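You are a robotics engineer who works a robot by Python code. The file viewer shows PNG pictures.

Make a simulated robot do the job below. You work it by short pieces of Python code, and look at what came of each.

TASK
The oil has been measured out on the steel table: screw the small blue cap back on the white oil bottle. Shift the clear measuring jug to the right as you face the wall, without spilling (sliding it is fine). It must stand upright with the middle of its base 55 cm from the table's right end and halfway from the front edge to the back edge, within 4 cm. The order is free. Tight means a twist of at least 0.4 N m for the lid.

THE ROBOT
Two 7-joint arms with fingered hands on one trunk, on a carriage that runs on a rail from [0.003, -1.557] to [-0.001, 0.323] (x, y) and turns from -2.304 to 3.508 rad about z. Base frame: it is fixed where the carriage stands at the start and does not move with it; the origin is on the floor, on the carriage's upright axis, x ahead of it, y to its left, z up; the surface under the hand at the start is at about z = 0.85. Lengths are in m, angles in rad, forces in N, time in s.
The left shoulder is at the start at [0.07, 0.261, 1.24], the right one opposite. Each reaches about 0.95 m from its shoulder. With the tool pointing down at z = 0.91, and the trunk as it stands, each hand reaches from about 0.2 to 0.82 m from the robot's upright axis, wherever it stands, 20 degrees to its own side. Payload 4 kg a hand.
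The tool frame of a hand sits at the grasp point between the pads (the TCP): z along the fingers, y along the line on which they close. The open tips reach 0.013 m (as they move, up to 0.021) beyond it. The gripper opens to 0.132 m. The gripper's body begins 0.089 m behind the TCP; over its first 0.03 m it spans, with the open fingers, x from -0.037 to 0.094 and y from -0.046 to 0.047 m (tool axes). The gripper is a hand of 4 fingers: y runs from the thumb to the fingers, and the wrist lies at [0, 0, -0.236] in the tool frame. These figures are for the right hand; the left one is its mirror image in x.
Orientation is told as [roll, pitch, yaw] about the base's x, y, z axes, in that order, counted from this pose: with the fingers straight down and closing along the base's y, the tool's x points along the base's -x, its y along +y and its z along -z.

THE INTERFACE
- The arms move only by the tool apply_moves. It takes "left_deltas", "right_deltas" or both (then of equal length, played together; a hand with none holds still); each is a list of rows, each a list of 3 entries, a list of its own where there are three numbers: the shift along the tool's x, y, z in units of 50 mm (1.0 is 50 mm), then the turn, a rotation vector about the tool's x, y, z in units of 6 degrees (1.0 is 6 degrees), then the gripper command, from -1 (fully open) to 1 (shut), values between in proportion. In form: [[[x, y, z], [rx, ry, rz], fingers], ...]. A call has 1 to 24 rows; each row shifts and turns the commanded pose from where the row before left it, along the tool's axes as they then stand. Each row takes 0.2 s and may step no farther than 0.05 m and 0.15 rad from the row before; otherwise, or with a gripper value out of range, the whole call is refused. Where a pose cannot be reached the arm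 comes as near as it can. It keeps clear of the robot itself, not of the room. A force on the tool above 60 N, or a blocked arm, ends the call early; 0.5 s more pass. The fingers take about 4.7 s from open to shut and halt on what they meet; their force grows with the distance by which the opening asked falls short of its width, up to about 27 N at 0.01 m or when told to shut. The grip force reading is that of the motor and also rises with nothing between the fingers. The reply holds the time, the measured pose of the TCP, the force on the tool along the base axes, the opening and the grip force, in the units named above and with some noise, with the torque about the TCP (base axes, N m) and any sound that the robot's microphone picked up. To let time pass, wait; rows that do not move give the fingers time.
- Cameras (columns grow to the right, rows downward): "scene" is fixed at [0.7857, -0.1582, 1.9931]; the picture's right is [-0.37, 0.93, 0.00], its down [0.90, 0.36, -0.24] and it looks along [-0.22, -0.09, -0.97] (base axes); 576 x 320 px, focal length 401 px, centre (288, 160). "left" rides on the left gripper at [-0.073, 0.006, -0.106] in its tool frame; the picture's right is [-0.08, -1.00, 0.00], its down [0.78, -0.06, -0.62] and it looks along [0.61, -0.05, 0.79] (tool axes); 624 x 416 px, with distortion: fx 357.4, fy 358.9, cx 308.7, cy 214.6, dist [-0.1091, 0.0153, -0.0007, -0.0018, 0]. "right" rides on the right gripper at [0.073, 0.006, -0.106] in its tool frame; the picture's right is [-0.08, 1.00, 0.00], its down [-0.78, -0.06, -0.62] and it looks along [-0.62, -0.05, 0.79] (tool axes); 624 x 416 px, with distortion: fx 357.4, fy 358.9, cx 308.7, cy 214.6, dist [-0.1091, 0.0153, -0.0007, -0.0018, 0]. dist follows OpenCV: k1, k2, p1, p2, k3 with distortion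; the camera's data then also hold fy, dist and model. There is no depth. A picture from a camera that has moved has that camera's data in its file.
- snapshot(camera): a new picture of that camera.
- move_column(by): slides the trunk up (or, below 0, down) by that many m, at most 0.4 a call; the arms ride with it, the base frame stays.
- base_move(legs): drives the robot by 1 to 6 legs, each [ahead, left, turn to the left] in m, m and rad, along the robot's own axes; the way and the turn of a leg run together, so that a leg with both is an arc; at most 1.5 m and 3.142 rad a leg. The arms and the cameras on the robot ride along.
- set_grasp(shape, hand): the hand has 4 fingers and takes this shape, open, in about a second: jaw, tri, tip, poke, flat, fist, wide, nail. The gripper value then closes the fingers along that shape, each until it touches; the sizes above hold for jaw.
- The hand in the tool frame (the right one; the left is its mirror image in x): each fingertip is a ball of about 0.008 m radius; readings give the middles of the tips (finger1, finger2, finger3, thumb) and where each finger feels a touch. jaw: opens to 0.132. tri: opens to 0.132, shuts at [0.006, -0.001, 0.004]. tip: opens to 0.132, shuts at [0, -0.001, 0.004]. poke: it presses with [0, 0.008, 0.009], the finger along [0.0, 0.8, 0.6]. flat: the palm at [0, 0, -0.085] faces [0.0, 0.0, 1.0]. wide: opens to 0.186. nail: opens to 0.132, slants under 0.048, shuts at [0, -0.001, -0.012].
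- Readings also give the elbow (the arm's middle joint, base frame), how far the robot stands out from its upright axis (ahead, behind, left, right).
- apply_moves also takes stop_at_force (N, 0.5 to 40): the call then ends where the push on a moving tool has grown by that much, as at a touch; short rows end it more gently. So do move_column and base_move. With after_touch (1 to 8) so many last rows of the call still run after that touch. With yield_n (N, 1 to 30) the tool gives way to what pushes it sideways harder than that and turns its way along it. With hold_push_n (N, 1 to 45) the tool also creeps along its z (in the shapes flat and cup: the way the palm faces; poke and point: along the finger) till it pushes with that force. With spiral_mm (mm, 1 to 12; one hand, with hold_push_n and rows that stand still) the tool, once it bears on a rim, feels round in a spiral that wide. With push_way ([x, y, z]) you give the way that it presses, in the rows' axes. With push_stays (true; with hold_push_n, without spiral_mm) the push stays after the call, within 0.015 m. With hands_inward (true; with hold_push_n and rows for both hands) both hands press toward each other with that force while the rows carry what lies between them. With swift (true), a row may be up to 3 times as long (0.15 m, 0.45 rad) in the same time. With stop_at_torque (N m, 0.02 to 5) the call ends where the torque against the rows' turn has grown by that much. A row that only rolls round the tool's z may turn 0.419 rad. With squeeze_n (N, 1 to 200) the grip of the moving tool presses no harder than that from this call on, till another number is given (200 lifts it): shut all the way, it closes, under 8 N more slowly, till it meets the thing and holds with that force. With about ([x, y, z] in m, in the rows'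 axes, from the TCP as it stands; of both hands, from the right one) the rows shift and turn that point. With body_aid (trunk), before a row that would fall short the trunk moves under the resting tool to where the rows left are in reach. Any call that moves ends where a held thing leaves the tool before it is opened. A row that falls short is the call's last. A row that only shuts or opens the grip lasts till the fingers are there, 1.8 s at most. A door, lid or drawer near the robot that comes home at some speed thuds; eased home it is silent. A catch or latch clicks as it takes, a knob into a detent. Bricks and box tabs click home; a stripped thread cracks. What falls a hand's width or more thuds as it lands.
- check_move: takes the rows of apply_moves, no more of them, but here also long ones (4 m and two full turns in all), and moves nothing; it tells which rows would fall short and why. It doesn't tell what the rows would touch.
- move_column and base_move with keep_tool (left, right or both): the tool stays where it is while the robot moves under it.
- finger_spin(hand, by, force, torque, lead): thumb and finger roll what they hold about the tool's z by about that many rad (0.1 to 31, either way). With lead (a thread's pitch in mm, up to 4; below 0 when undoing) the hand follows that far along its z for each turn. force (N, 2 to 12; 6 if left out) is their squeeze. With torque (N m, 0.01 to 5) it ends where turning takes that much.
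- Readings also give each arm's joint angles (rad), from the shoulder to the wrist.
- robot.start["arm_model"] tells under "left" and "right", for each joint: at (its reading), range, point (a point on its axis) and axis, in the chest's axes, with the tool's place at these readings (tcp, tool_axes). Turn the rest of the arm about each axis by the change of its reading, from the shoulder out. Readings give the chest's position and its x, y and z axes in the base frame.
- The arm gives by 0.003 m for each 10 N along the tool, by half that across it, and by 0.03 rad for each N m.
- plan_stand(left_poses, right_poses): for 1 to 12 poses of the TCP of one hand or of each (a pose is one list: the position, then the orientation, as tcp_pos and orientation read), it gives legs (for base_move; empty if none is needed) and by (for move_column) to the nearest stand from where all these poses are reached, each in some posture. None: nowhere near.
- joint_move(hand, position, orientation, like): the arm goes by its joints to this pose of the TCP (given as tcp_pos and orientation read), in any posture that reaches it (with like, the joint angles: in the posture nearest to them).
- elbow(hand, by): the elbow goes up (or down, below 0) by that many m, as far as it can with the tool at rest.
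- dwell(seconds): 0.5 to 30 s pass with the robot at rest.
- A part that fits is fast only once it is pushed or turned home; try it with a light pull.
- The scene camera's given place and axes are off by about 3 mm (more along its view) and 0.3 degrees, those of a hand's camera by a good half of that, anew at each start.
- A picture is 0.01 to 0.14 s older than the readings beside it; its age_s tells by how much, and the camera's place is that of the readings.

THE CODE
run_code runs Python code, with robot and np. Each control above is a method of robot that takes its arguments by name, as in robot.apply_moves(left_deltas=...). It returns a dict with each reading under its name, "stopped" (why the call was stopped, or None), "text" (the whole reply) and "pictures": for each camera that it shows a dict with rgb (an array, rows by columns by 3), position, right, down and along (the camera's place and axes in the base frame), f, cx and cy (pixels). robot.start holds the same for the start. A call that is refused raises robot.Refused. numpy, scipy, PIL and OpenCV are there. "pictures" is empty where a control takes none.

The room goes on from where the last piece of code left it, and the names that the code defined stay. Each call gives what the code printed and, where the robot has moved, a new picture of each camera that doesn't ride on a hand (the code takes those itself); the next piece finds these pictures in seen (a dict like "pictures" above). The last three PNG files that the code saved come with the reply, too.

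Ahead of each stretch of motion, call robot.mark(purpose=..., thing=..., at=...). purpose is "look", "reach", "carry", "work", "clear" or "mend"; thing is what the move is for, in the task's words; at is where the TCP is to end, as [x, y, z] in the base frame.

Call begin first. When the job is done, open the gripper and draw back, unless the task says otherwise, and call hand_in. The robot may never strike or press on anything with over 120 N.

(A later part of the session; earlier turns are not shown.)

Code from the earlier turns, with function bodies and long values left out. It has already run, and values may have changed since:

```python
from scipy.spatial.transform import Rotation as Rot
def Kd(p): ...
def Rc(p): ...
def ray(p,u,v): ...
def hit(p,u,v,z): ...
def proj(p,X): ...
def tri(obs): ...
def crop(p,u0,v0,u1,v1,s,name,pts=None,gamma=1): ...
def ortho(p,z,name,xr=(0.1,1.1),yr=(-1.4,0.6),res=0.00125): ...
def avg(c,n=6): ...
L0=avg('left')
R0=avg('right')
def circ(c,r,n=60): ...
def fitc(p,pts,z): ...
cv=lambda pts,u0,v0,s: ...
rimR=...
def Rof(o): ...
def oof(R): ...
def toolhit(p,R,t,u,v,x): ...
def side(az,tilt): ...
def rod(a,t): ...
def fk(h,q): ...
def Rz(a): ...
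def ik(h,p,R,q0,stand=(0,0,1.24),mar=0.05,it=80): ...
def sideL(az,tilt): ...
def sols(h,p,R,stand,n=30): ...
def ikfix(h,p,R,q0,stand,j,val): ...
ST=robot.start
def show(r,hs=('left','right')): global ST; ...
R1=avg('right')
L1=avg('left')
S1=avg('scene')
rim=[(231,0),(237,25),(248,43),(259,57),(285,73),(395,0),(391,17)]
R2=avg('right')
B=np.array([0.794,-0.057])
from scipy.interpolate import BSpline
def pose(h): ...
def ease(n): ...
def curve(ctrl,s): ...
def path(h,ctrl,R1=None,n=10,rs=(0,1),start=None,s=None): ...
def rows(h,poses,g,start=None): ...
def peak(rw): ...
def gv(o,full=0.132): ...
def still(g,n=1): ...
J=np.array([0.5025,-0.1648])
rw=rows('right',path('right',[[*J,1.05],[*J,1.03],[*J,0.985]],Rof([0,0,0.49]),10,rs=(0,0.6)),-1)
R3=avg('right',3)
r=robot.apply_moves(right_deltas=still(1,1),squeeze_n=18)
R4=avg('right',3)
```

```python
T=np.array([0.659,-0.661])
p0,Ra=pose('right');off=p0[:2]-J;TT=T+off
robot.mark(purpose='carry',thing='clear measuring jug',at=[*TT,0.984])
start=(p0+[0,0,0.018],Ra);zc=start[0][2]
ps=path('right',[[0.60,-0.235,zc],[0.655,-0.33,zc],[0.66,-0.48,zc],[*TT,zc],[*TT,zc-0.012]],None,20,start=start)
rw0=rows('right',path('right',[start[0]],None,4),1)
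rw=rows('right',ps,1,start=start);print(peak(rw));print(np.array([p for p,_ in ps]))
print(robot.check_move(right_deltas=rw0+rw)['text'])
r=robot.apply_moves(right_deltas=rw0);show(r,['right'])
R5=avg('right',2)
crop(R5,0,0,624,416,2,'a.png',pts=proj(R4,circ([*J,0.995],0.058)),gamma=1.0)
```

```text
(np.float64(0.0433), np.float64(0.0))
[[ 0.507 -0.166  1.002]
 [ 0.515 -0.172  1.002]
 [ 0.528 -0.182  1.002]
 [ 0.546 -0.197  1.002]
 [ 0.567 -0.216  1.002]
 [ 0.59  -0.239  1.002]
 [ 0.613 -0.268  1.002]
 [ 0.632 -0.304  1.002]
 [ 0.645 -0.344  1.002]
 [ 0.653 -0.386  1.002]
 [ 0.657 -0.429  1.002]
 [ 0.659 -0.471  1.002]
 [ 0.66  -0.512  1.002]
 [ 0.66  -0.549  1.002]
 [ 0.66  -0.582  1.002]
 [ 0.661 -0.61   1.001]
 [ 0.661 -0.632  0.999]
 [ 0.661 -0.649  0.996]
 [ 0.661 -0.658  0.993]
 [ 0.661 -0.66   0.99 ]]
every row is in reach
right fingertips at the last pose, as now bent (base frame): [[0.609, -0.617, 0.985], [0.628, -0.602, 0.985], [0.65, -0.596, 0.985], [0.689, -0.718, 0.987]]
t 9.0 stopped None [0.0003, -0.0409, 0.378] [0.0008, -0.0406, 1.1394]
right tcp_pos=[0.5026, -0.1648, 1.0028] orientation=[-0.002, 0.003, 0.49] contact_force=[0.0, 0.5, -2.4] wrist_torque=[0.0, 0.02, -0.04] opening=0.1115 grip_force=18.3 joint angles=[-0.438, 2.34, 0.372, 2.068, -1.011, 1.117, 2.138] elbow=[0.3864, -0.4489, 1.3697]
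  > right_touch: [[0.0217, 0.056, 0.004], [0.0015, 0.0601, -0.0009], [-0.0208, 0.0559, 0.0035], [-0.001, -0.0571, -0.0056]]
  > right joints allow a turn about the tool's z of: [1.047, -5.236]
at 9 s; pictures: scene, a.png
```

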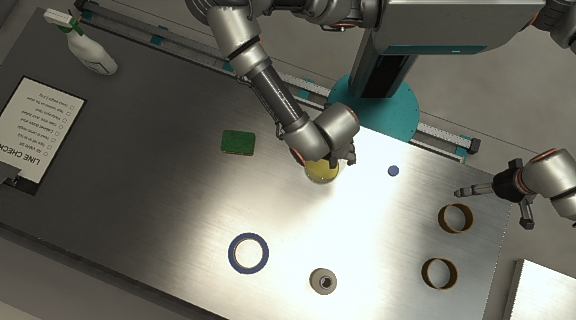

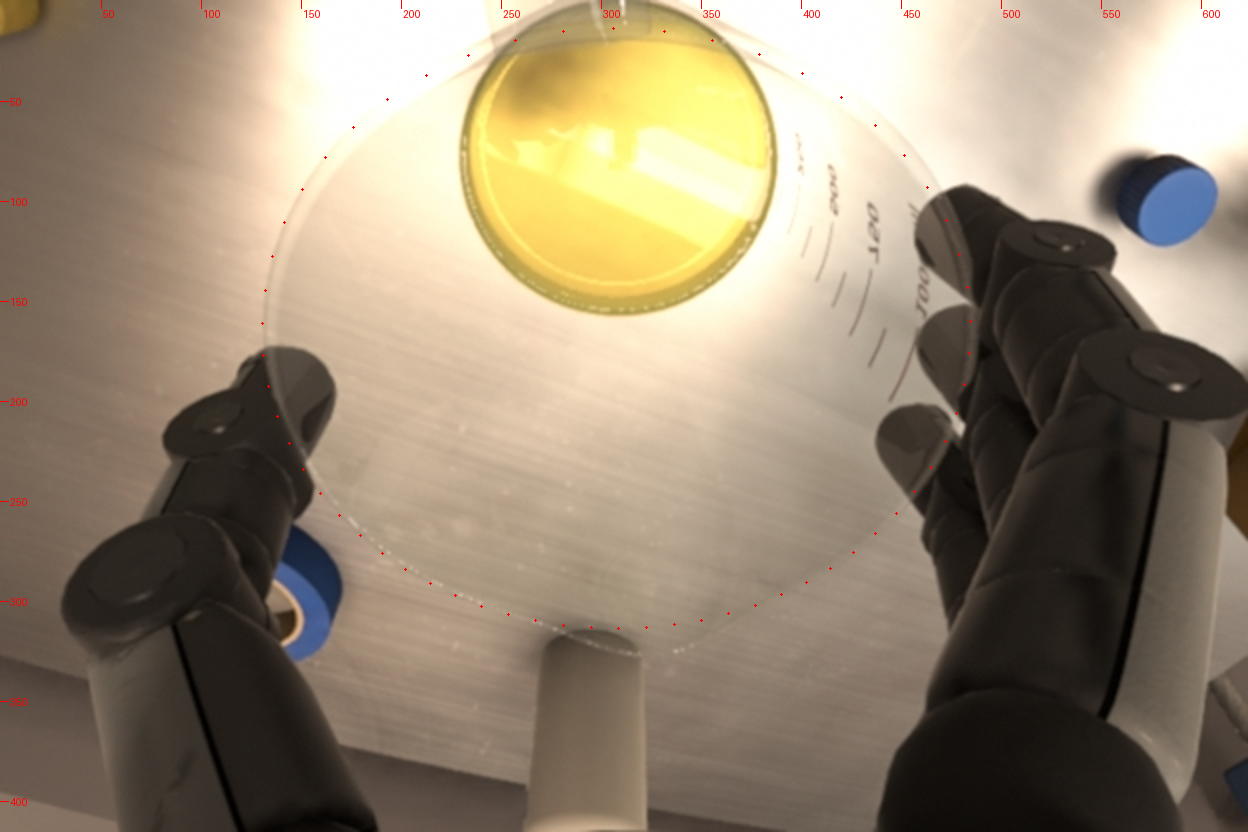

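```python
robot.mark(purpose='carry',thing='clear measuring jug',at=[*TT,0.984])
r=robot.apply_moves(right_deltas=rw);show(r,['right'])
if r['stopped'] is None and np.linalg.norm(pose('right')[0][:2]-TT)<0.01:
    dz=pose('right')[0][2]-0.9835
    r=robot.apply_moves(right_deltas=[[[0,0,dz/3/0.05],[0,0,0],1]]*3,stop_at_force=3);show(r,['right'])
R6=avg('right',2)
crop(R6,0,0,624,416,2,'a.png',pts=proj(R4,circ([*J,0.995],0.058)),gamma=1.0)
```

```text
t 13.4 stopped None [0.0003, -0.0409, 0.378] [0.0008, -0.0409, 1.14]
right tcp_pos=[0.6606, -0.6606, 0.99] orientation=[-0.002, 0.003, 0.49] contact_force=[-0.1, 0.6, -2.2] wrist_torque=[-0.06, -0.01, -0.01] opening=0.1115 grip_force=17.6 joint angles=[-0.178, 1.799, -0.028, 0.822, -1.265, 1.574, 0.726] elbow=[0.3397, -0.5813, 1.2156]
  > right_touch: [[0.022, 0.0556, 0.005], [0.0004, 0.0602, -0.0012], [-0.0201, 0.0565, 0.0038], [-0.0007, -0.0576, -0.0055]]
  > right joints allow a turn about the tool's z of: [2.269, -3.665]
t 14.4 stopped None [0.0003, -0.0409, 0.378] [0.0009, -0.0408, 1.14]
right tcp_pos=[0.659, -0.6611, 0.9848] orientation=[-0.002, 0.003, 0.49] contact_force=[0.2, 0.9, -1.9] wrist_torque=[0.05, -0.02, -0.05] opening=0.1115 grip_force=18.2 joint angles=[-0.173, 1.792, -0.033, 0.829, -1.272, 1.566, 0.731] elbow=[0.3347, -0.5806, 1.2152]
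  > right_touch: [[0.0212, 0.0554, 0.0049], [0.0006, 0.0601, -0.0016], [-0.02, 0.0557, 0.0041], [-0.0012, -0.0581, -0.006]]
  > right joints allow a turn about the tool's z of: [2.269, -3.665]
at 14 s; pictures: scene, a.png
```

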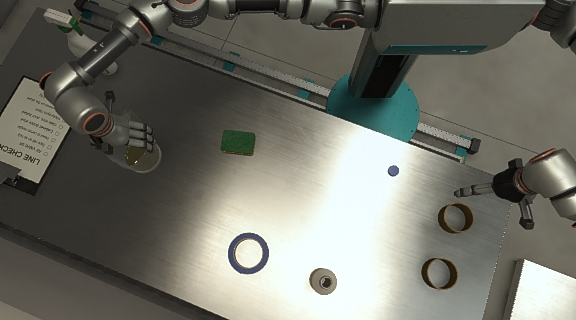

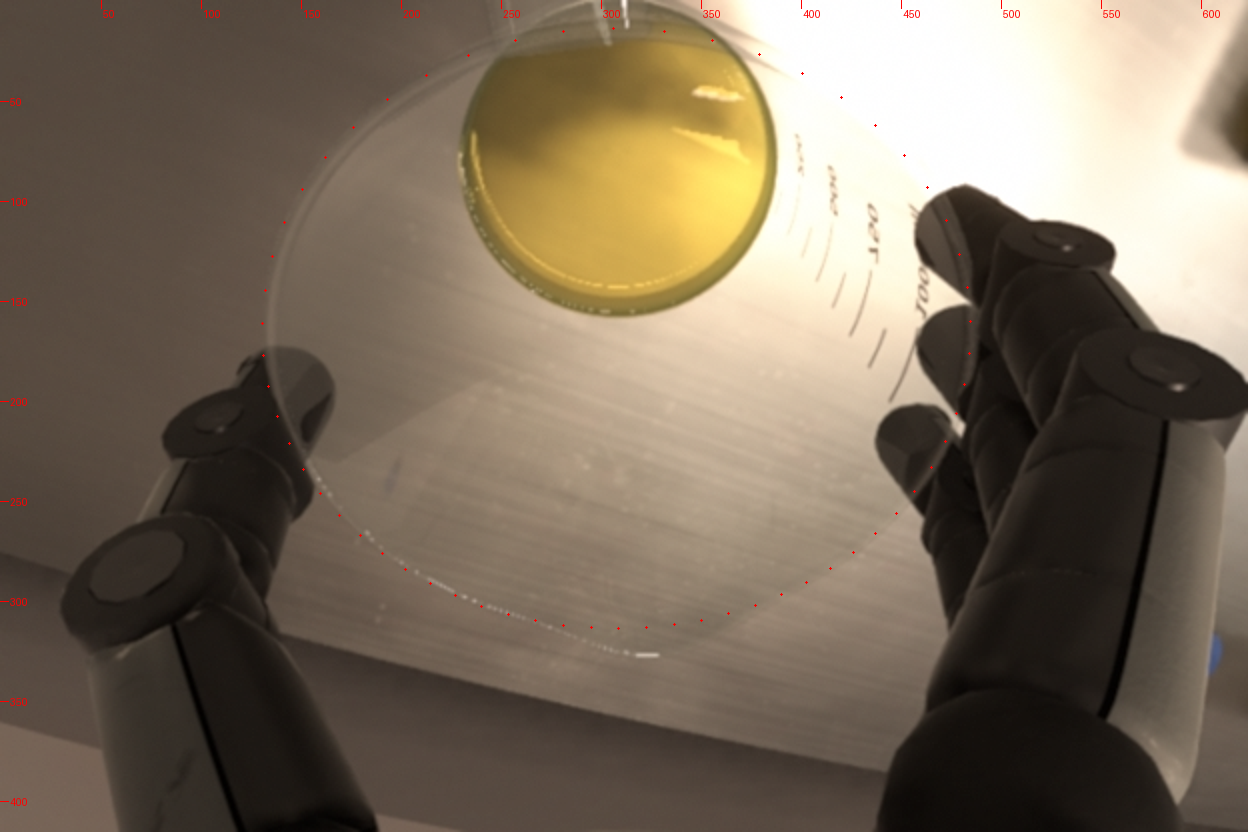

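```python
r=robot.apply_moves(right_deltas=[[[0,0,0.001/0.05],[0,0,0],1]]*2,stop_at_force=2.5);show(r,['right'])
if r['right_contact_force'][2]>-0.8:
    p0,Ra=pose('right')
    robot.mark(purpose='clear',thing='clear measuring jug',at=[p0[0]-0.04,p0[1]+0.05,1.08])
    r=robot.apply_moves(right_deltas=still(-1)+rows('right',path('right',[[p0[0],p0[1],1.02],[p0[0],p0[1],1.06],[p0[0]-0.04,p0[1]+0.05,1.08]],None,7),-1));show(r,['right'])
stand=(-0.041,0.376,1.14)
C=np.array([0.431,0.034])
for yaw in (-1.57,0,1.57,3.14):
    for p in ([*B,1.04],[*C,0.87]):
        best=None
        for q7 in (-2,0,2):
            o=ikfix('right',p,Rof([0,0,yaw]),[1.8,0.4,-1.55,1.0,-1.5,1.6,q7],stand,2,-1.6)
            if best is None or o[1]<best[1]:best=o
        print(yaw,np.array(p),best[0],round(best[1],4),best[2][3])
print(tri([(L0,357.8,126.2),(L1,460,137.5),(R4,602,111.5),(R5,588,103)]))
```

```text
t 15.5 stopped stopped in row 2 (right hand): the force on the tool changed by as much as was asked; the commanded pose now lies on the row's line, as far along as the tool got [0.0003, -0.0409, 0.378] [0.0007, -0.0408, 1.14]
right tcp_pos=[0.6603, -0.6607, 0.9844] orientation=[0.0, 0.003, 0.49] contact_force=[-0.4, 0.1, -1.8] wrist_torque=[0.04, 0.01, -0.02] opening=0.1115 grip_force=17.9 joint angles=[-0.169, 1.791, -0.035, 0.831, -1.272, 1.567, 0.731] elbow=[0.3347, -0.5806, 1.2152]
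  > right_touch: [[0.0225, 0.0563, 0.005], [0.0019, 0.0599, -0.001], [-0.0195, 0.0554, 0.0043], [-0.0014, -0.058, -0.0058]]
  > right joints allow a turn about the tool's z of: [2.269, -3.665]
  > stopped in row 2 (right hand): the force on the tool changed by as much as was asked; the commanded pose now lies on the row's line, as far along as the tool got
-1.57 [ 0.794 -0.057  1.04 ] [ 1.779  0.42  -1.6    0.558 -1.517  1.761 -2.626] 0.0 [ 0.529 -0.246  1.212]
-1.57 [0.431 0.034 0.87 ] [ 1.515  0.521 -1.6    1.93  -1.636  1.535 -1.355] 0.0 [ 0.535 -0.281  1.12 ]
0 [ 0.794 -0.057  1.04 ] [ 1.779  0.42  -1.6    0.558 -1.517  1.761  2.087] 0.0 [ 0.529 -0.246  1.212]
0 [0.431 0.034 0.87 ] [ 1.515  0.52  -1.6    1.93  -1.636  1.535 -2.925] 0.0 [ 0.535 -0.281  1.12 ]
1.57 [ 0.794 -0.057  1.04 ] [ 1.779  0.42  -1.6    0.559 -1.517  1.761  0.518] 0.0 [ 0.529 -0.246  1.212]
1.57 [0.431 0.034 0.87 ] [ 1.515  0.521 -1.6    1.93  -1.636  1.535  1.788] 0.0 [ 0.535 -0.281  1.12 ]
3.14 [ 0.794 -0.057  1.04 ] [ 1.779  0.42  -1.6    0.558 -1.517  1.761 -1.053] 0.0 [ 0.529 -0.246  1.212]
3.14 [0.431 0.034 0.87 ] [ 1.515  0.521 -1.6    1.93  -1.636  1.535  0.218] 0.0 [ 0.535 -0.281  1.12 ]
(array([0.431, 0.032, 0.863]), [array([ 1. , -0.5]), array([-0.5, -0.2]), array([-0.2, -0.5]), array([1.6, 0.2])])
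at 15 s; pictures: scene
```

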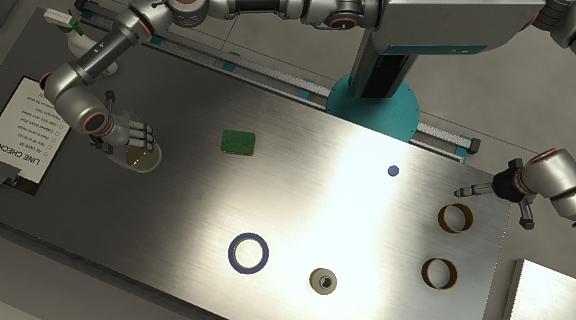

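```python
p0,Ra=pose('right')
robot.mark(purpose='clear',thing='clear measuring jug',at=[p0[0]-0.05,p0[1]+0.08,1.07])
r=robot.apply_moves(right_deltas=still(-1)+rows('right',path('right',[[p0[0],p0[1],1.02],[p0[0],p0[1],1.07],[p0[0]-0.05,p0[1]+0.08,1.07]],None,8),-1));show(r,['right'])
R7=avg('right',3)
crop(R7,0,0,624,416,2,'a.png',pts=np.r_[proj(R7,circ([*T,0.995],0.058)),proj(R7,circ([*T,0.872],0.048))],gamma=1.0)
```

```text
t 18.4 stopped None [0.0003, -0.0409, 0.378] [0.0004, -0.0405, 1.14]
right tcp_pos=[0.607, -0.582, 1.0714] orientation=[-0.006, 0.002, 0.491] contact_force=[0.0, 0.7, -0.3] wrist_torque=[-0.02, -0.02, -0.01] opening=0.1319 grip_force=0.0 joint angles=[0.403, 1.881, -0.347, 1.23, -1.33, 1.731, 1.023] elbow=[0.2809, -0.5959, 1.2463]
  > right joints allow a turn about the tool's z of: [2.443, -4.014]
at 18 s; pictures: scene, a.png
```

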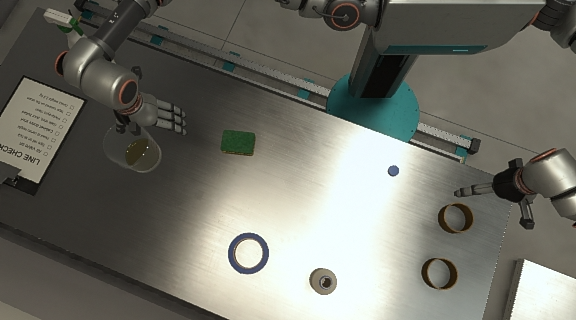

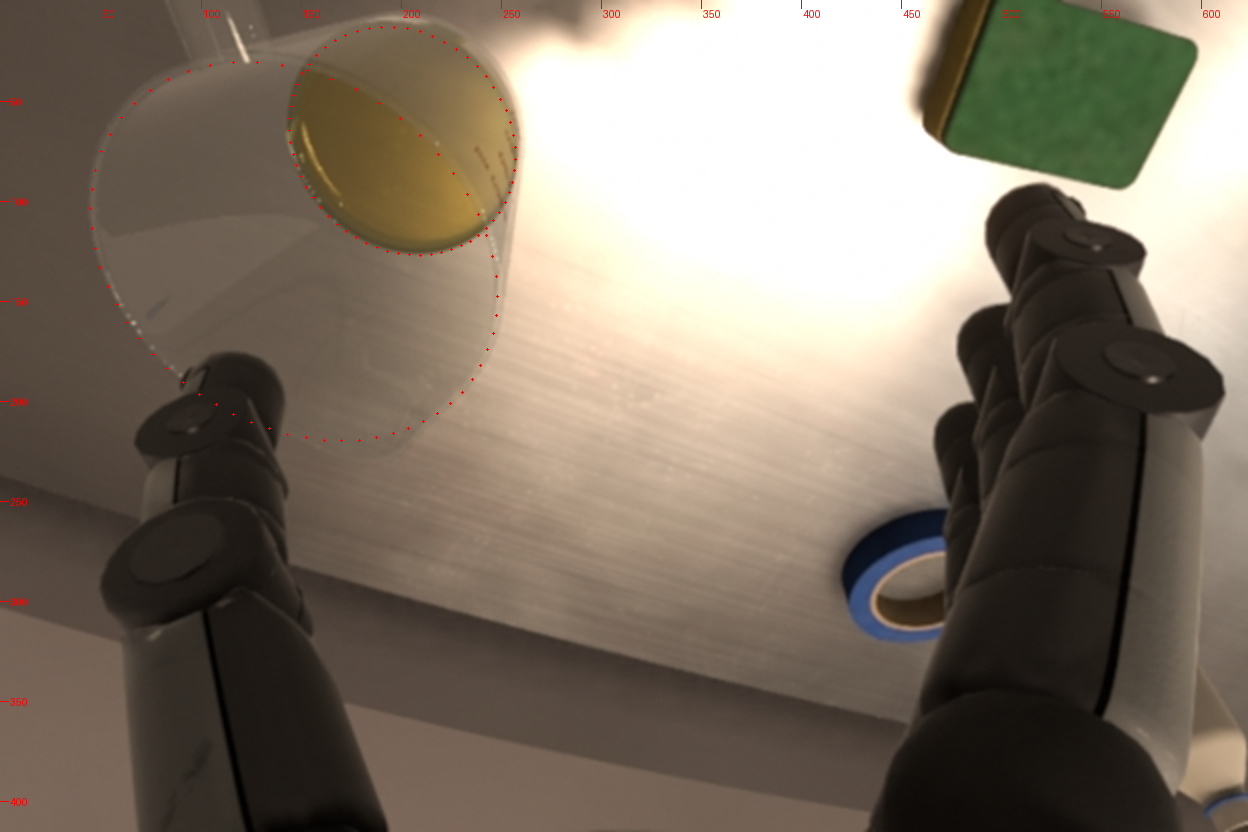

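```python
C=np.array([0.431,0.0325])
goal=[0.435,0.005,0.96];yaw=-1.45
q1,e,_,_=ikfix('right',goal,Rof([0,0,yaw]),[1.7,0.55,-1.6,1.93,-1.5,1.7,-1.5],stand,2,-1.6);print(q1,e)
q0=np.array(ST['right_joint angles'])
for s in np.linspace(0,1,11):
    t,Rt,pts,axs=fk('right',q0+(q1-q0)*s);Bm=Rz(stand[1]);c=np.array([0,stand[0],stand[2]])
    print(round(s,1),Bm@t+c,(Bm@Rt)[:,2],Bm@pts[3]+c)
rw=rows('right',path('right',[[0.52,-0.35,1.07],[0.44,-0.08,1.04],[*C,0.96],[*C,0.905]],Rof([0,0,yaw]),24,rs=(0,0.9)),-1);print(peak(rw))
print(robot.check_move(right_deltas=rw)['text'])
```

```text
[ 1.73   0.605 -1.6    1.984 -1.426  1.575 -1.509] 3.2892656982702774e-12
0.0 [ 0.606 -0.583  1.071] [ 0.001 -0.006 -1.   ] [ 0.28  -0.596  1.247]
0.1 [ 0.61  -0.537  1.012] [-0.039  0.095 -0.995] [ 0.293 -0.603  1.2  ]
0.2 [ 0.616 -0.473  0.966] [-0.081  0.18  -0.98 ] [ 0.315 -0.598  1.158]
0.3 [ 0.618 -0.397  0.936] [-0.122  0.241 -0.963] [ 0.344 -0.584  1.124]
0.4 [ 0.615 -0.315  0.921] [-0.16   0.275 -0.948] [ 0.377 -0.56   1.099]
0.5 [ 0.602 -0.233  0.92 ] [-0.189  0.282 -0.941] [ 0.413 -0.529  1.086]
0.6 [ 0.579 -0.158  0.928] [-0.204  0.262 -0.943] [ 0.448 -0.492  1.085]
0.7 [ 0.547 -0.094  0.939] [-0.196  0.218 -0.956] [ 0.479 -0.45   1.096]
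0.8 [ 0.509 -0.044  0.95 ] [-0.162  0.157 -0.974] [ 0.504 -0.405  1.119]
0.9 [ 0.47  -0.011  0.958] [-0.096  0.082 -0.992] [ 0.521 -0.359  1.151]
1.0 [0.434 0.005 0.96 ] [ 0.  0. -1.] [ 0.527 -0.314  1.191]
(np.float64(0.0457), np.float64(0.141))
right hand would fall short: row 14, 15, 16, 17, 18, 19, 20, 21, 23 (row 14: joint 2, 7 at its end (1 is at the shoulder); short by 0.043 m and 0.122 rad; another posture of the arm reaches the last pose; with body_aid the robot looks for a place from which the rows are in reach)
right fingertips at the last pose, as now bent (base frame): [[0.504, 0.067, 0.902], [0.507, 0.044, 0.902], [0.51, 0.022, 0.9], [0.359, 0.027, 0.903]]
at 18 s; pictures: scene
```

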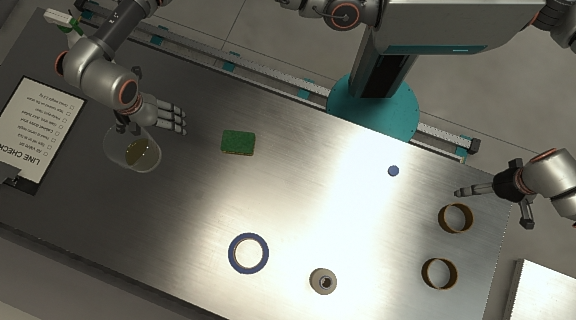

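```python
tips=np.array([[0,-0.076,0.004],[0,0.074,0.005],[0.023,0.103,-0.013],[-0.023,0.103,-0.013],[0.023,0.074,0.005],[-0.023,0.074,0.005]])
for gz in (0.96,1.0,1.03):
  for q3 in (-1.3,-1.6,-1.9,-2.1):
    q1,e,pts1,_=ikfix('right',[0.435,0.005,gz],Rof([0,0,yaw]),[1.7,0.55,q3,1.93,-1.5,1.7,-1.5],stand,2,q3)
    dj=9;zm=9;tl=0
    for s in np.linspace(0,1,61):
        t,Rt,pts,axs=fk('right',q0+(q1-q0)*s);W=(tips@Rt.T+t)@Bm.T+c
        d=np.hypot(np.maximum(np.linalg.norm(W[:,:2]-T,axis=1)-0.058,0),np.maximum(W[:,2]-0.995,0))-0.008
        dj=min(dj,d.min());zm=min(zm,W[:,2].min()-0.008);tl=max(tl,np.degrees(np.arccos(-Rt[2,2])))
    print(gz,q3,q1,'jug',round(dj,3),'zmin',round(zm,3),'tilt',round(tl),pts1[3])
```

```text
code20:10: RuntimeWarning: invalid value encountered in arccos
  dj=min(dj,d.min());zm=min(zm,W[:,2].min()-0.008);tl=max(tl,np.degrees(np.arccos(-Rt[2,2])))
0.96 -1.3 [ 1.482  0.576 -1.3    1.982 -1.55   1.804 -1.489] jug 0.008 zmin 0.885 tilt 19 [ 0.533 -0.303  1.119]
0.96 -1.6 [ 1.73   0.605 -1.6    1.984 -1.426  1.575 -1.509] jug 0.008 zmin 0.89 tilt 20 [ 0.528 -0.314  1.191]
0.96 -1.9 [ 1.977  0.577 -1.9    1.99  -1.296  1.349 -1.56 ] jug 0.006 zmin 0.893 tilt 23 [ 0.512 -0.312  1.261]
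0.96 -2.1 [ 2.138  0.525 -2.1    1.997 -1.192  1.194 -1.619] jug 0.006 zmin 0.894 tilt 26 [ 0.493 -0.303  1.307]
1.0 -1.3 [ 1.578  0.57  -1.3    1.956 -1.46   1.823 -1.485] jug 0.011 zmin 0.909 tilt 20 [ 0.533 -0.301  1.151]
1.0 -1.6 [ 1.823  0.602 -1.6    1.961 -1.335  1.597 -1.528] jug 0.011 zmin 0.913 tilt 22 [ 0.523 -0.315  1.22 ]
1.0 -1.9 [ 2.069  0.578 -1.9    1.969 -1.202  1.38  -1.6  ] jug 0.01 zmin 0.915 tilt 25 [ 0.5   -0.317  1.288]
1.0 -2.1 [ 2.228  0.529 -2.1    1.979 -1.096  1.233 -1.672] jug 0.009 zmin 0.915 tilt 28 [ 0.478 -0.311  1.332]
1.03 -1.3 [ 1.648  0.564 -1.3    1.929 -1.395  1.838 -1.489] jug 0.014 zmin 0.925 tilt 22 [ 0.532 -0.299  1.174]
1.03 -1.6 [ 1.891  0.599 -1.6    1.936 -1.27   1.618 -1.547] jug 0.013 zmin 0.928 tilt 24 [ 0.517 -0.316  1.241]
1.03 -1.9 [ 2.134  0.577 -1.9    1.946 -1.135  1.408 -1.632] jug 0.012 zmin 0.929 tilt 27 [ 0.491 -0.32   1.307]
1.03 -2.1 [ 2.292  0.531 -2.1    1.957 -1.027  1.268 -1.713] jug 0.012 zmin 0.929 tilt 29 [ 0.466 -0.316  1.349]
at 18 s; pictures: none, as the robot has not moved
```

```python
robot.mark(purpose='reach',thing='small blue cap',at=[*C,0.865])
r=robot.apply_moves(right_deltas=rows('right',path('right',[[0.575,-0.51,1.07]],None,4),-1));show(r,['right'])
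q0=np.array(ST['right_joint angles']);goal=[0.435,0.005,0.99]
q1,e,pts1,_=ikfix('right',goal,Rof([0,0,yaw]),[1.7,0.55,-1.7,1.93,-1.5,1.7,-1.5],stand,2,-1.7)
dj=9;zm=9;db=9
for s in np.linspace(0,1,61):
    t,Rt,pts,axs=fk('right',q0+(q1-q0)*s);W=(tips@Rt.T+t)@Bm.T+c
    d=np.hypot(np.maximum(np.linalg.norm(W[:,:2]-T,axis=1)-0.058,0),np.maximum(W[:,2]-0.995,0))-0.008
    dj=min(dj,d.min());zm=min(zm,W[:,2].min()-0.008);db=min(db,np.linalg.norm(W[:,:2]-B,axis=1).min()-0.04)
print(dj,zm,db)
if dj>0.03 and zm>0.895 and db>0.03:
    r=robot.joint_move(hand='right',position=goal,orientation=[0,0,yaw],like=q1.tolist());show(r)
    r=robot.set_grasp(shape='tip',hand='right');show(r,['right']);print(r['right_fingertips'])
    R8=avg('right',3)
    crop(R8,0,0,624,416,2,'a.png',pts=proj(R8,circ([*C,0.865],0.016,20)))
```

```text
t 19.6 stopped None [0.0003, -0.0409, 0.378] [0.0006, -0.0404, 1.1394]
right tcp_pos=[0.5763, -0.5098, 1.0691] orientation=[-0.005, 0.004, 0.487] contact_force=[0.3, 0.1, 0.9] wrist_torque=[-0.01, 0.01, -0.01] opening=0.1319 grip_force=0.0 joint angles=[0.531, 1.915, -0.428, 1.511, -1.288, 1.712, 1.26] elbow=[0.2607, -0.6031, 1.2497]
  > right joints allow a turn about the tool's z of: [2.269, -4.189]
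0.06370084786285368 0.9274535754960115 0.1561418418675559
t 22.9 stopped None [0.0003, -0.0409, 0.378] [0.0006, -0.0408, 1.1399]
left tcp_pos=[0.4517, 0.2407, 1.0364] orientation=[0.0, 0.0, 0.376] contact_force=[-0.8, -0.4, 0.3] wrist_torque=[0.01, 0.01, 0.0] opening=0.1321 grip_force=0.0 joint angles=[1.791, 0.471, -1.518, 1.557, -1.375, 1.723, -0.464] elbow=[0.2324, 0.4839, 1.2175]
right tcp_pos=[0.4347, 0.0046, 0.9908] orientation=[0.001, -0.002, -1.443] contact_force=[-0.2, 0.3, 0.3] wrist_torque=[0.01, 0.01, -0.02] opening=0.1319 grip_force=0.1 joint angles=[1.848, 0.604, -1.656, 1.969, -1.335, 1.553, -1.538] elbow=[0.5208, -0.3143, 1.227]
t 23.8 stopped None [0.0003, -0.0409, 0.378] [0.0005, -0.0405, 1.1399]
right tcp_pos=[0.4348, 0.0049, 0.9909] orientation=[0.003, -0.003, -1.446] contact_force=[-0.5, -0.6, 0.1] wrist_torque=[-0.01, -0.02, 0.0] opening=0.1318 grip_force=0.0 joint angles=[1.847, 0.604, -1.655, 1.969, -1.335, 1.553, -1.536] elbow=[0.5221, -0.3195, 1.2262]
[[0.0225, 0.0986, -0.0098], [0.0, 0.0736, 0.0051], [-0.0233, 0.101, -0.0109], [-0.0004, -0.0753, 0.0035]]
at 24 s; pictures: scene, a.png
```

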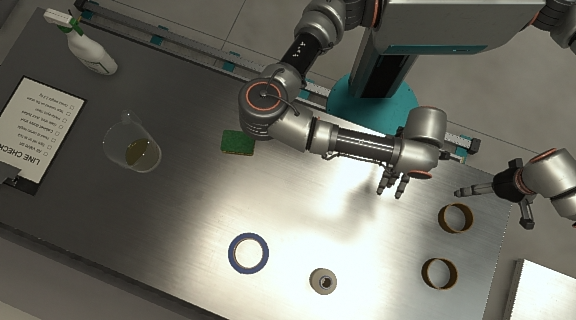

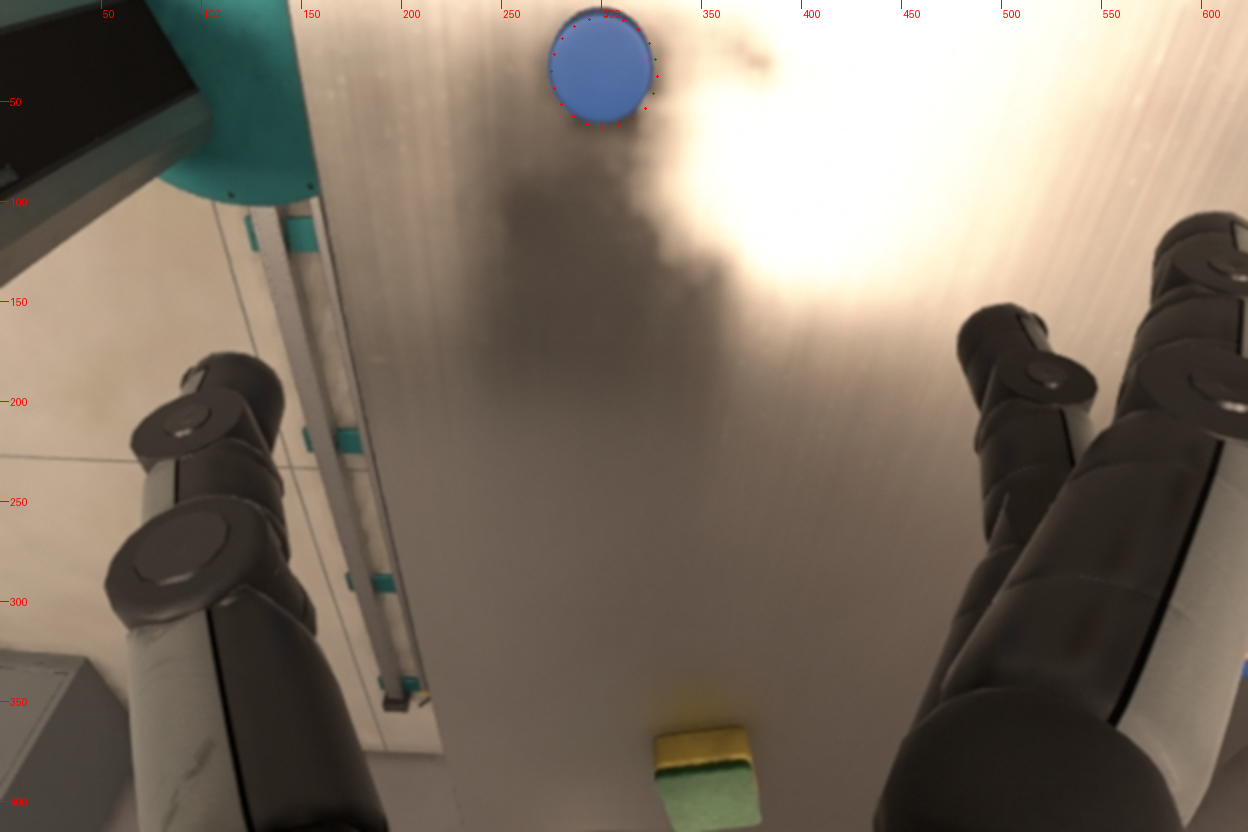

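```python
print(hit(R8,300,33.5,0.865))
C=np.array([0.4305,0.0335])
Rt=Rof([0,0,yaw]);g=gv(0.05)
tgt=np.array([*C,0.888])-Rt@[0,-0.001,0]
robot.mark(purpose='reach',thing='small blue cap',at=[*C,0.865])
r=robot.apply_moves(right_deltas=rows('right',path('right',[tgt+[0,0,0.05],tgt],Rt,13),g));show(r,['right']);print(r['right_fingertips'])
R9=avg('right',4)
crop(R9,160,60,460,300,4,'a.png',pts=np.r_[proj(R9,circ([*C,0.865],0.0157,30)),proj(R9,circ([*C,0.85],0.0157,30))])
```

```text
[0.43  0.034 0.865]
t 26.8 stopped None [0.0003, -0.0409, 0.378] [0.0005, -0.0406, 1.1392]
right tcp_pos=[0.4322, 0.034, 0.8872] orientation=[-0.001, 0.001, -1.454] contact_force=[-0.1, -0.4, 0.1] wrist_torque=[-0.02, -0.02, -0.01] opening=0.0509 grip_force=0.0 joint angles=[1.691, 0.513, -1.759, 1.932, -1.517, 1.412, -1.478] elbow=[0.5323, -0.278, 1.1786]
  > right joints allow a turn about the tool's z of: [4.538, -1.396]
[[0.023, 0.1005, -0.0109], [-0.0006, 0.0337, 0.0054], [-0.0227, 0.102, -0.0124], [-0.0003, -0.0355, 0.0035]]
at 27 s; pictures: scene, a.png
```

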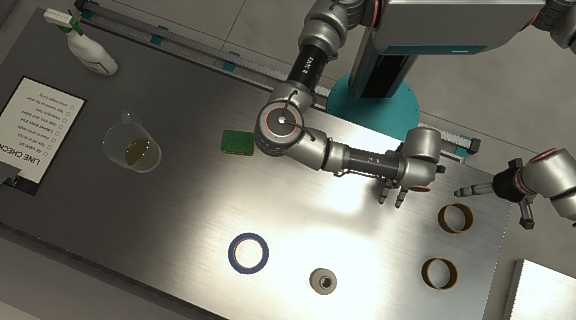

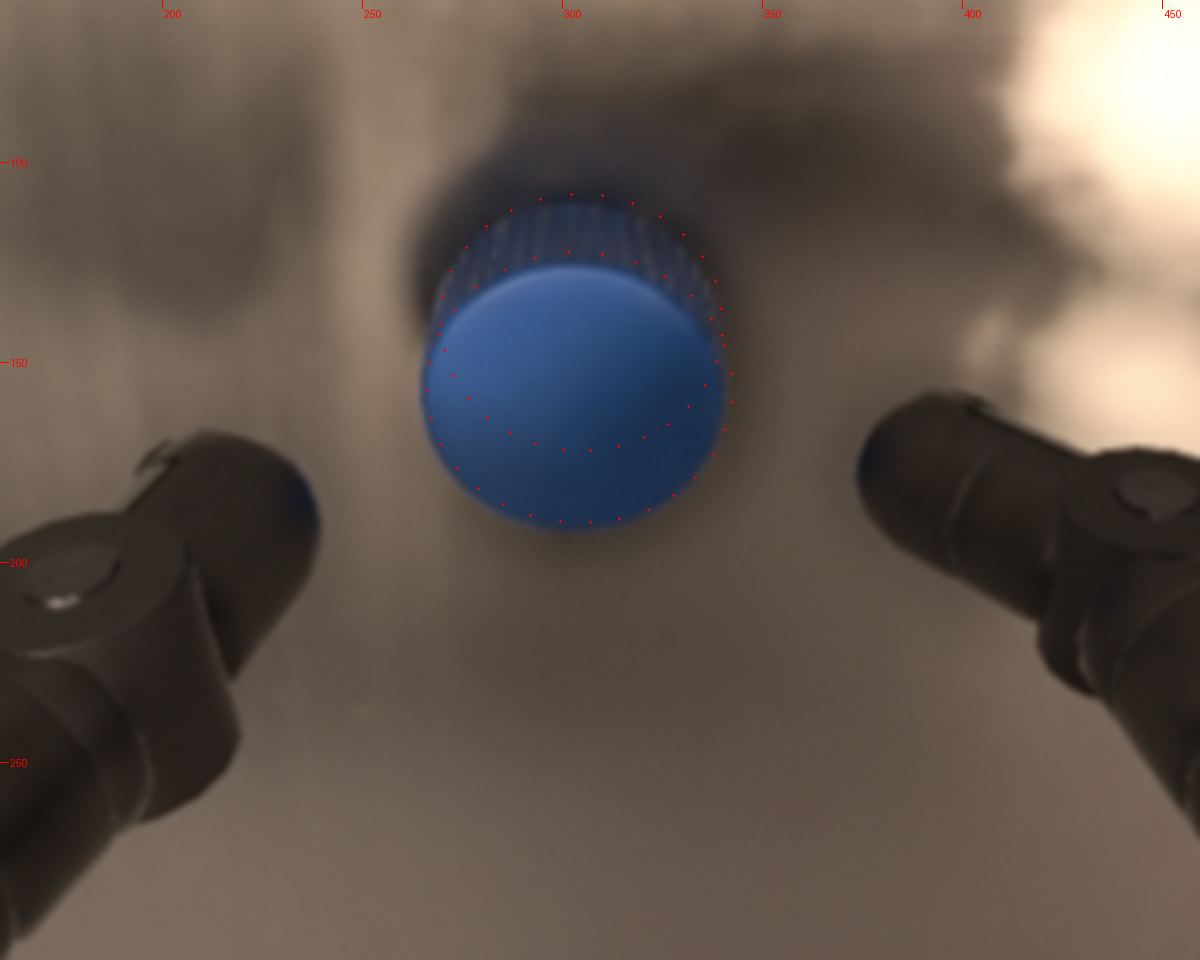

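```python
np.set_printoptions(precision=4,suppress=True,linewidth=160)
CT=dict(R9); 
pr,Rr=pose('right')
# camera in tool frame (nominal, refined from many readings)
CT['position']=np.array([0.073,0.006,-0.106])
Ms=[];ts=[]
for i in range(8):
    r=robot.snapshot(camera='right');p=r['pictures']['right']
    if 'right_tcp_pos' in r:
        Rr=Rof(r['right_orientation']);pr=np.array(r['right_tcp_pos'])
    Ms.append(Rc(p)@Rr);ts.append(Rr.T@(p['position']-pr))
print(r.keys())
M=np.mean(Ms,0);print(M,np.mean(ts,0),np.std(ts,0))
CT['right'],CT['down'],CT['along']=M;CT['position']=np.mean(ts,0)
top=cv([(572,264),(680,303),(724,395),(690,485),(575,533),(465,490),(422,395),(460,308)],160,60,4)
bot=cv([(573,200),(500,222),(450,270),(650,224),(700,272)],160,60,4)
for z in (0.020,0.022,0.024): print(z,fitc(CT,top,z),fitc(CT,bot,z+0.015))
def ball(c,r=0.008,n=24):
    d=np.array(c)-CT['position'];d/=np.linalg.norm(d);a=np.cross(d,[0,0,1.]);a/=np.linalg.norm(a);b=np.cross(d,a)
    t=np.linspace(0,2*np.pi,n,endpoint=False);return np.array(c)+r*(np.outer(np.cos(t),a)+np.outer(np.sin(t),b))
crop(R9,160,60,460,300,4,'a.png',pts=np.r_[proj(CT,ball([0,0.0337,0.005])),proj(CT,ball([0,-0.0355,0.004]))],gamma=0.6)
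```

```text
dict_keys(['stopped', 'text', 'taken', 'pictures'])
[[-0.0752  0.9971  0.0012]
 [-0.7837 -0.0583 -0.6184]
 [-0.6166 -0.0475  0.7858]] [ 0.0719  0.0056 -0.1071] [0. 0. 0.]
0.02 (array([-0.0002, -0.0024,  0.0154]), np.float64(0.0001)) (array([ 0.0001, -0.0024,  0.0153]), np.float64(0.0002))
0.022 (array([-0.0013, -0.0025,  0.0157]), np.float64(0.0001)) (array([-0.0009, -0.0025,  0.0156]), np.float64(0.0002))
0.024 (array([-0.0025, -0.0026,  0.0159]), np.float64(0.0002)) (array([-0.0019, -0.0026,  0.0158]), np.float64(0.0002))
at 27 s; pictures: a.png
```

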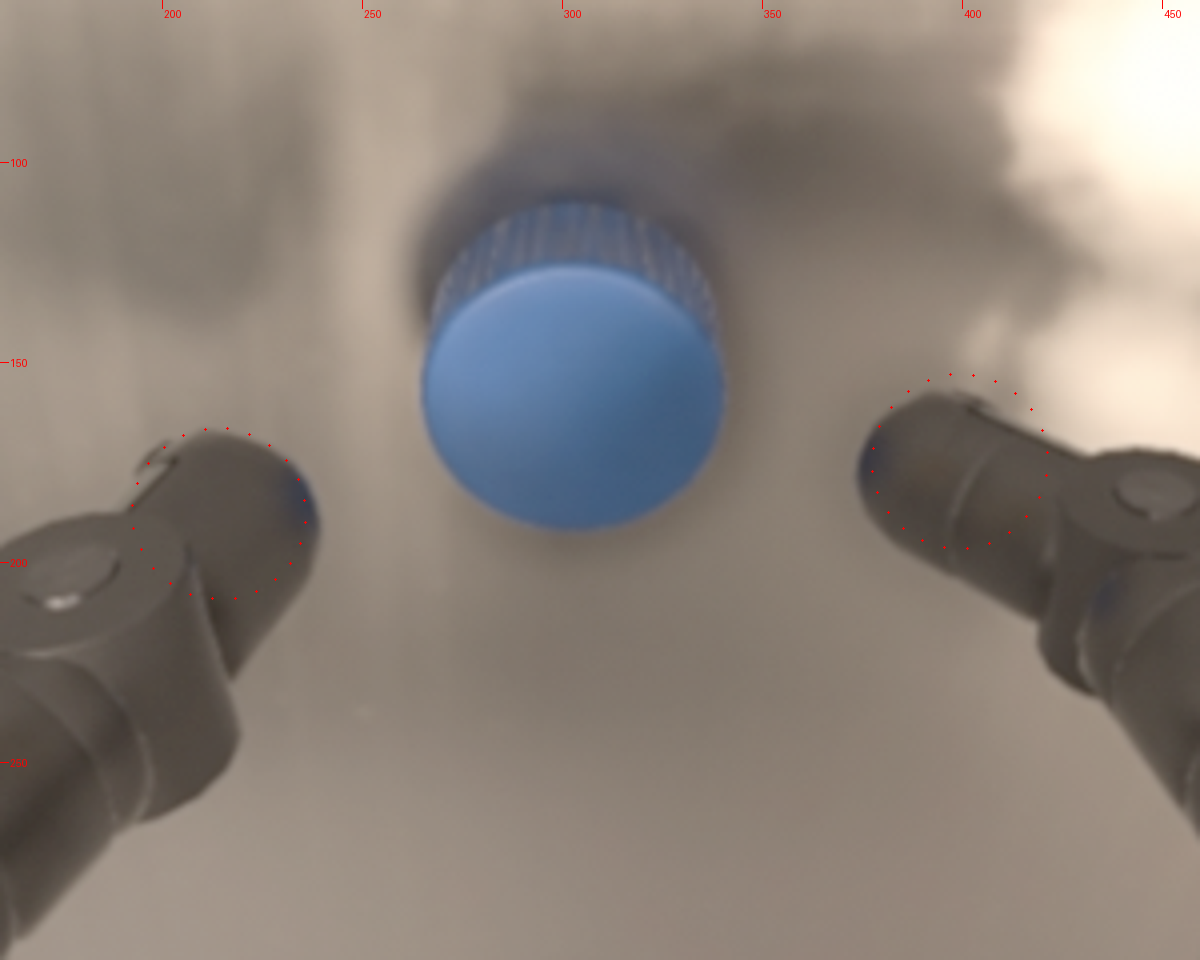

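```python
def lin(d,n,g,rv=(0,0,0)):
    s=np.diff(np.r_[0,ease(n)]);return [[(np.array(d)*a/0.05).tolist(),(np.array(rv)*a/np.radians(6)).tolist(),g] for a in s]
r=robot.apply_moves(right_deltas=lin([0,-0.0012,0.0235],5,gv(0.044)));show(r,['right'])
if abs(r['right_contact_force'][2])<4:
    r=robot.apply_moves(right_deltas=still(1),squeeze_n=12);show(r,['right']);print(r['right_fingertips'])
R10=avg('right',4)
crop(R10,160,60,460,300,4,'a.png',gamma=0.7)
```

```text
t 28.3 stopped None [0.0003, -0.0409, 0.378] [0.0003, -0.0406, 1.1392]
right tcp_pos=[0.4298, 0.0331, 0.864] orientation=[0.0, 0.0, -1.454] contact_force=[0.2, 0.4, 2.8] wrist_torque=[0.04, -0.01, -0.05] opening=0.0429 grip_force=0.0 joint angles=[1.655, 0.506, -1.78, 1.93, -1.562, 1.386, -1.466] elbow=[0.5347, -0.2742, 1.161]
  > right_touch: [-, [0.0002, 0.0291, 0.0137], -, [-0.0004, -0.0354, 0.0146]]
  > right joints allow a turn about the tool's z of: [4.363, -1.396]
t 30.0 stopped None [0.0003, -0.0409, 0.378] [0.0004, -0.0406, 1.1392]
right tcp_pos=[0.4296, 0.0331, 0.8638] orientation=[-0.003, 0.0, -1.454] contact_force=[0.3, 0.6, 1.8] wrist_torque=[0.02, 0.05, 0.03] opening=0.0271 grip_force=12.4 joint angles=[1.653, 0.508, -1.78, 1.929, -1.559, 1.386, -1.47] elbow=[0.536, -0.276, 1.163]
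  > left_mean force: [-0.04, -0.11, -0.02]
  > right_mean force: [-0.63, -0.11, 2.31]
  > right_touch: [-, [-0.0005, 0.0147, 0.0051], -, [0.0008, -0.0174, 0.0056]]
  > right joints allow a turn about the tool's z of: [4.363, -1.396]
[[0.0227, 0.0895, -0.0005], [0.0005, 0.0214, 0.0049], [-0.0229, 0.0921, -0.0044], [-0.0005, -0.0216, 0.0024]]
at 30 s; pictures: scene, a.png
```

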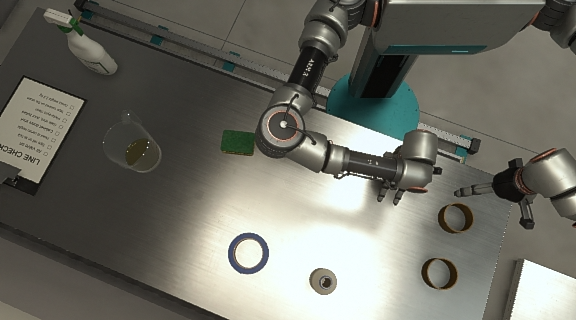

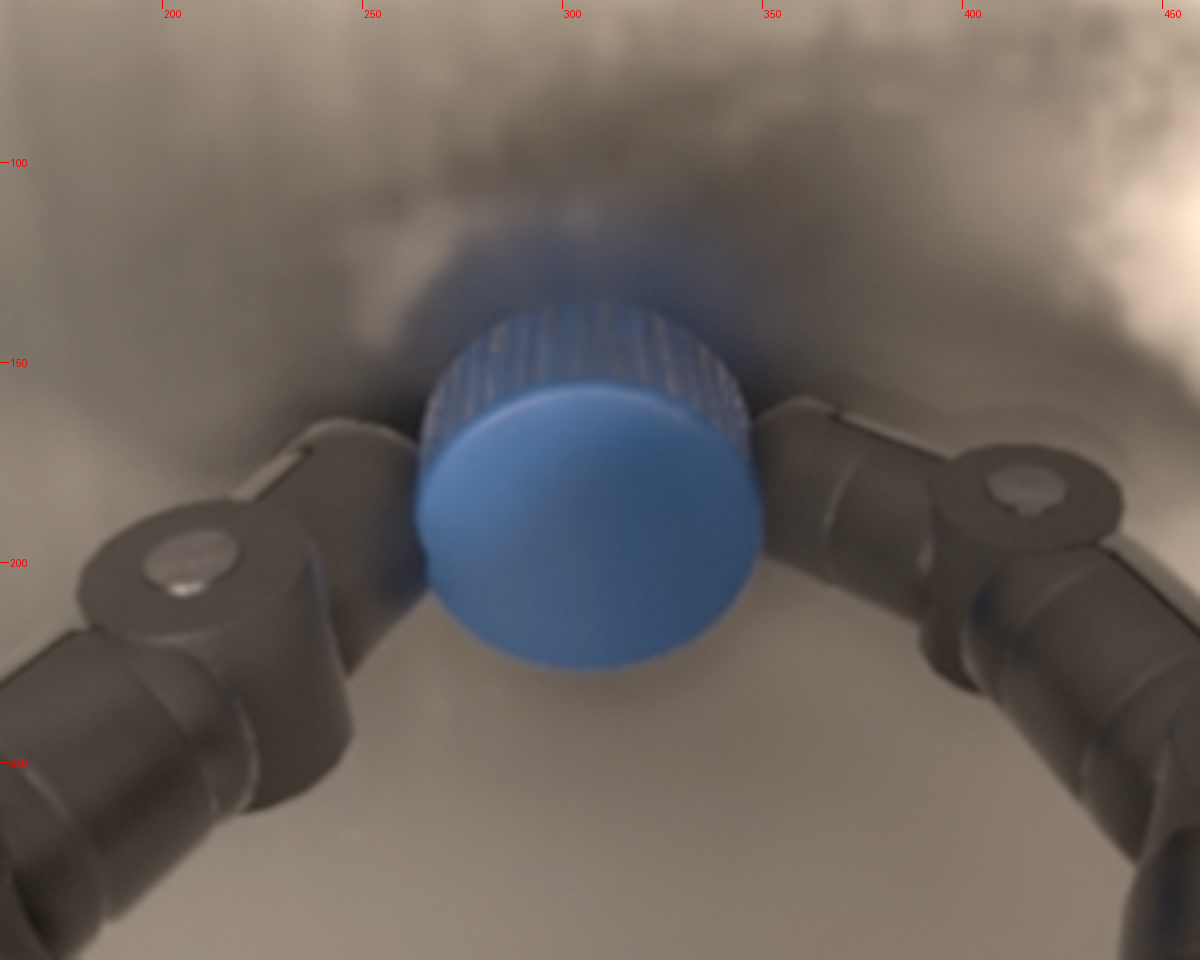

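```python
top10=cv([(590,382),(710,425),(762,525),(720,620),(590,672),(470,630),(416,525),(465,428)],160,60,4)
bot10=cv([(590,299),(500,322),(440,385),(680,325),(735,385)],160,60,4)
for z in (-0.003,-0.0015,0): print(z,fitc(CT,top10,z),fitc(CT,bot10,z+0.0157))
az=np.radians(-24);tilt=np.radians(18);dirh=np.array([np.cos(az),np.sin(az),0])
GL=np.array([*B,0.895]);RL=sideL(az,tilt)
pre=GL-0.065*dirh+[0,0,0.008];Rpre=sideL(np.radians(-27),np.radians(23))
n=24
pR=path('right',[[*C,0.93],[0.50,-0.04,1.04],[0.66,-0.11,1.065],[0.785,-0.075,1.06]],Rof([0,0,-1.5]),18);pR+= [pR[-1]]*6
sL=np.r_[np.zeros(3),ease(21)]
pL=path('left',[[0.55,0.13,1.02],[0.64,0.015,0.94],pre],Rpre,s=sL)
rwR=rows('right',pR,1);rwL=rows('left',pL,gv(0.10));print(peak(rwR),peak(rwL))
print(robot.check_move(left_deltas=rwL,right_deltas=rwR)['text'])
pL2=pL[1::2]+path('left',[GL],RL,6,start=pL[-1]);pR2=pR[1::2]+path('right',[[*B,1.045],[*B,1.017]],None,6,start=pR[-1])
print(robot.check_move(left_deltas=rows('left',pL2,gv(0.1)),right_deltas=rows('right',pR2,1))['text'])
q=np.array(ST['left_joint angles'])
for p,R in pL2:
    q,e,pts,axs=ik('left',p,R,q,stand);print(p,q.round(2),round(e,4),pts[3].round(2),(pts[4]-axs[4]*0.225).round(2))
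```

```text
-0.003 (array([-0.0004, -0.0007,  0.0154]), np.float64(0.0002)) (array([-0.0005, -0.0009,  0.0155]), np.float64(0.0))
-0.0015 (array([-0.0015, -0.0008,  0.0156]), np.float64(0.0002)) (array([-0.0014, -0.001 ,  0.0157]), np.float64(0.0))
0 (array([-0.0025, -0.0008,  0.0158]), np.float64(0.0002)) (array([-0.0023, -0.001 ,  0.0159]), np.float64(0.0))
(np.float64(0.0421), np.float64(0.004)) (np.float64(0.0312), np.float64(0.106))
every row is in reach
left fingertips at the last pose, as now bent (base frame): [[0.78, 0.03, 0.922], [0.772, 0.034, 0.901], [0.764, 0.038, 0.88], [0.704, -0.1, 0.901]]
right fingertips at the last pose, as now bent (base frame): [[0.873, -0.046, 1.06], [0.807, -0.073, 1.054], [0.879, -0.091, 1.063], [0.764, -0.076, 1.056]]
every row is in reach
left fingertips at the last pose, as now bent (base frame): [[0.835, 0.006, 0.916], [0.829, 0.009, 0.894], [0.822, 0.012, 0.872], [0.767, -0.128, 0.894]]
right fingertips at the last pose, as now bent (base frame): [[0.882, -0.027, 1.017], [0.815, -0.055, 1.011], [0.888, -0.073, 1.02], [0.772, -0.058, 1.013]]
[0.4514 0.2409 1.0365] [ 1.79  0.47 -1.52  1.56 -1.38  1.72 -0.46] 0.0 [0.23 0.48 1.22] [0.49 0.29 1.27]
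[0.4529 0.2392 1.0362] [ 1.79  0.47 -1.52  1.56 -1.38  1.72 -0.47] 0.0 [0.23 0.48 1.22] [0.49 0.29 1.27]
[0.465  0.2255 1.0338] [ 1.79  0.45 -1.51  1.57 -1.41  1.68 -0.47] 0.0 [0.24 0.48 1.22] [0.5  0.27 1.27]
[0.4878 0.1995 1.0276] [ 1.78  0.4  -1.51  1.57 -1.48  1.59 -0.49] 0.0 [0.25 0.46 1.21] [0.5  0.25 1.27]
[0.5189 0.1639 1.0161] [ 1.76  0.34 -1.51  1.58 -1.59  1.47 -0.51] 0.0 [0.26 0.45 1.21] [0.5  0.22 1.25]
[0.5556 0.1225 0.9987] [ 1.72  0.28 -1.52  1.58 -1.74  1.32 -0.52] 0.0 [0.28 0.43 1.2 ] [0.5  0.18 1.23]
[0.5953 0.0799 0.977 ] [ 1.67  0.21 -1.55  1.56 -1.93  1.15 -0.54] 0.0001 [0.3  0.41 1.18] [0.51 0.15 1.19]
[0.6353 0.0406 0.9537] [ 1.6   0.14 -1.58  1.5  -2.12  0.97 -0.56] 0.0001 [0.31 0.38 1.15] [0.52 0.12 1.15]
[0.6731 0.0085 0.9323] [ 1.53  0.07 -1.61  1.4  -2.29  0.78 -0.58] 0.0001 [0.32 0.36 1.12] [0.54 0.11 1.11]
[ 0.705  -0.014   0.9159] [ 1.47  0.01 -1.62  1.28 -2.42  0.62 -0.62] 0.0001 [0.33 0.34 1.1 ] [0.55 0.1  1.07]
[ 0.7268 -0.0266  0.9062] [ 1.43 -0.04 -1.63  1.17 -2.49  0.49 -0.65] 0.0 [0.33 0.32 1.09] [0.57 0.09 1.05]
[ 0.7346 -0.0306  0.903 ] [ 1.42 -0.06 -1.63  1.13 -2.51  0.44 -0.66] 0.0 [0.33 0.31 1.08] [0.58 0.09 1.04]
[ 0.7386 -0.0323  0.9025] [ 1.42 -0.07 -1.63  1.1  -2.51  0.43 -0.66] 0.0001 [0.33 0.31 1.08] [0.58 0.09 1.04]
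[ 0.7495 -0.0372  0.901 ] [ 1.41 -0.1  -1.63  1.04 -2.53  0.41 -0.66] 0.0 [0.33 0.3  1.08] [0.59 0.09 1.04]
[ 0.7643 -0.0438  0.899 ] [ 1.39 -0.15 -1.62  0.95 -2.55  0.37 -0.65] 0.0 [0.33 0.28 1.07] [0.6  0.08 1.03]
[ 0.7792 -0.0504  0.897 ] [ 1.38 -0.21 -1.62  0.85 -2.56  0.33 -0.66] 0.0 [0.34 0.26 1.07] [0.61 0.07 1.02]
[ 0.79   -0.0552  0.8955] [ 1.37 -0.25 -1.62  0.75 -2.56  0.28 -0.66] 0.0 [0.34 0.24 1.07] [0.62 0.07 1.02]
[ 0.794 -0.057  0.895] [ 1.37 -0.27 -1.62  0.72 -2.56  0.27 -0.66] 0.0002 [0.34 0.23 1.07] [0.62 0.06 1.02]
at 30 s; pictures: scene
```

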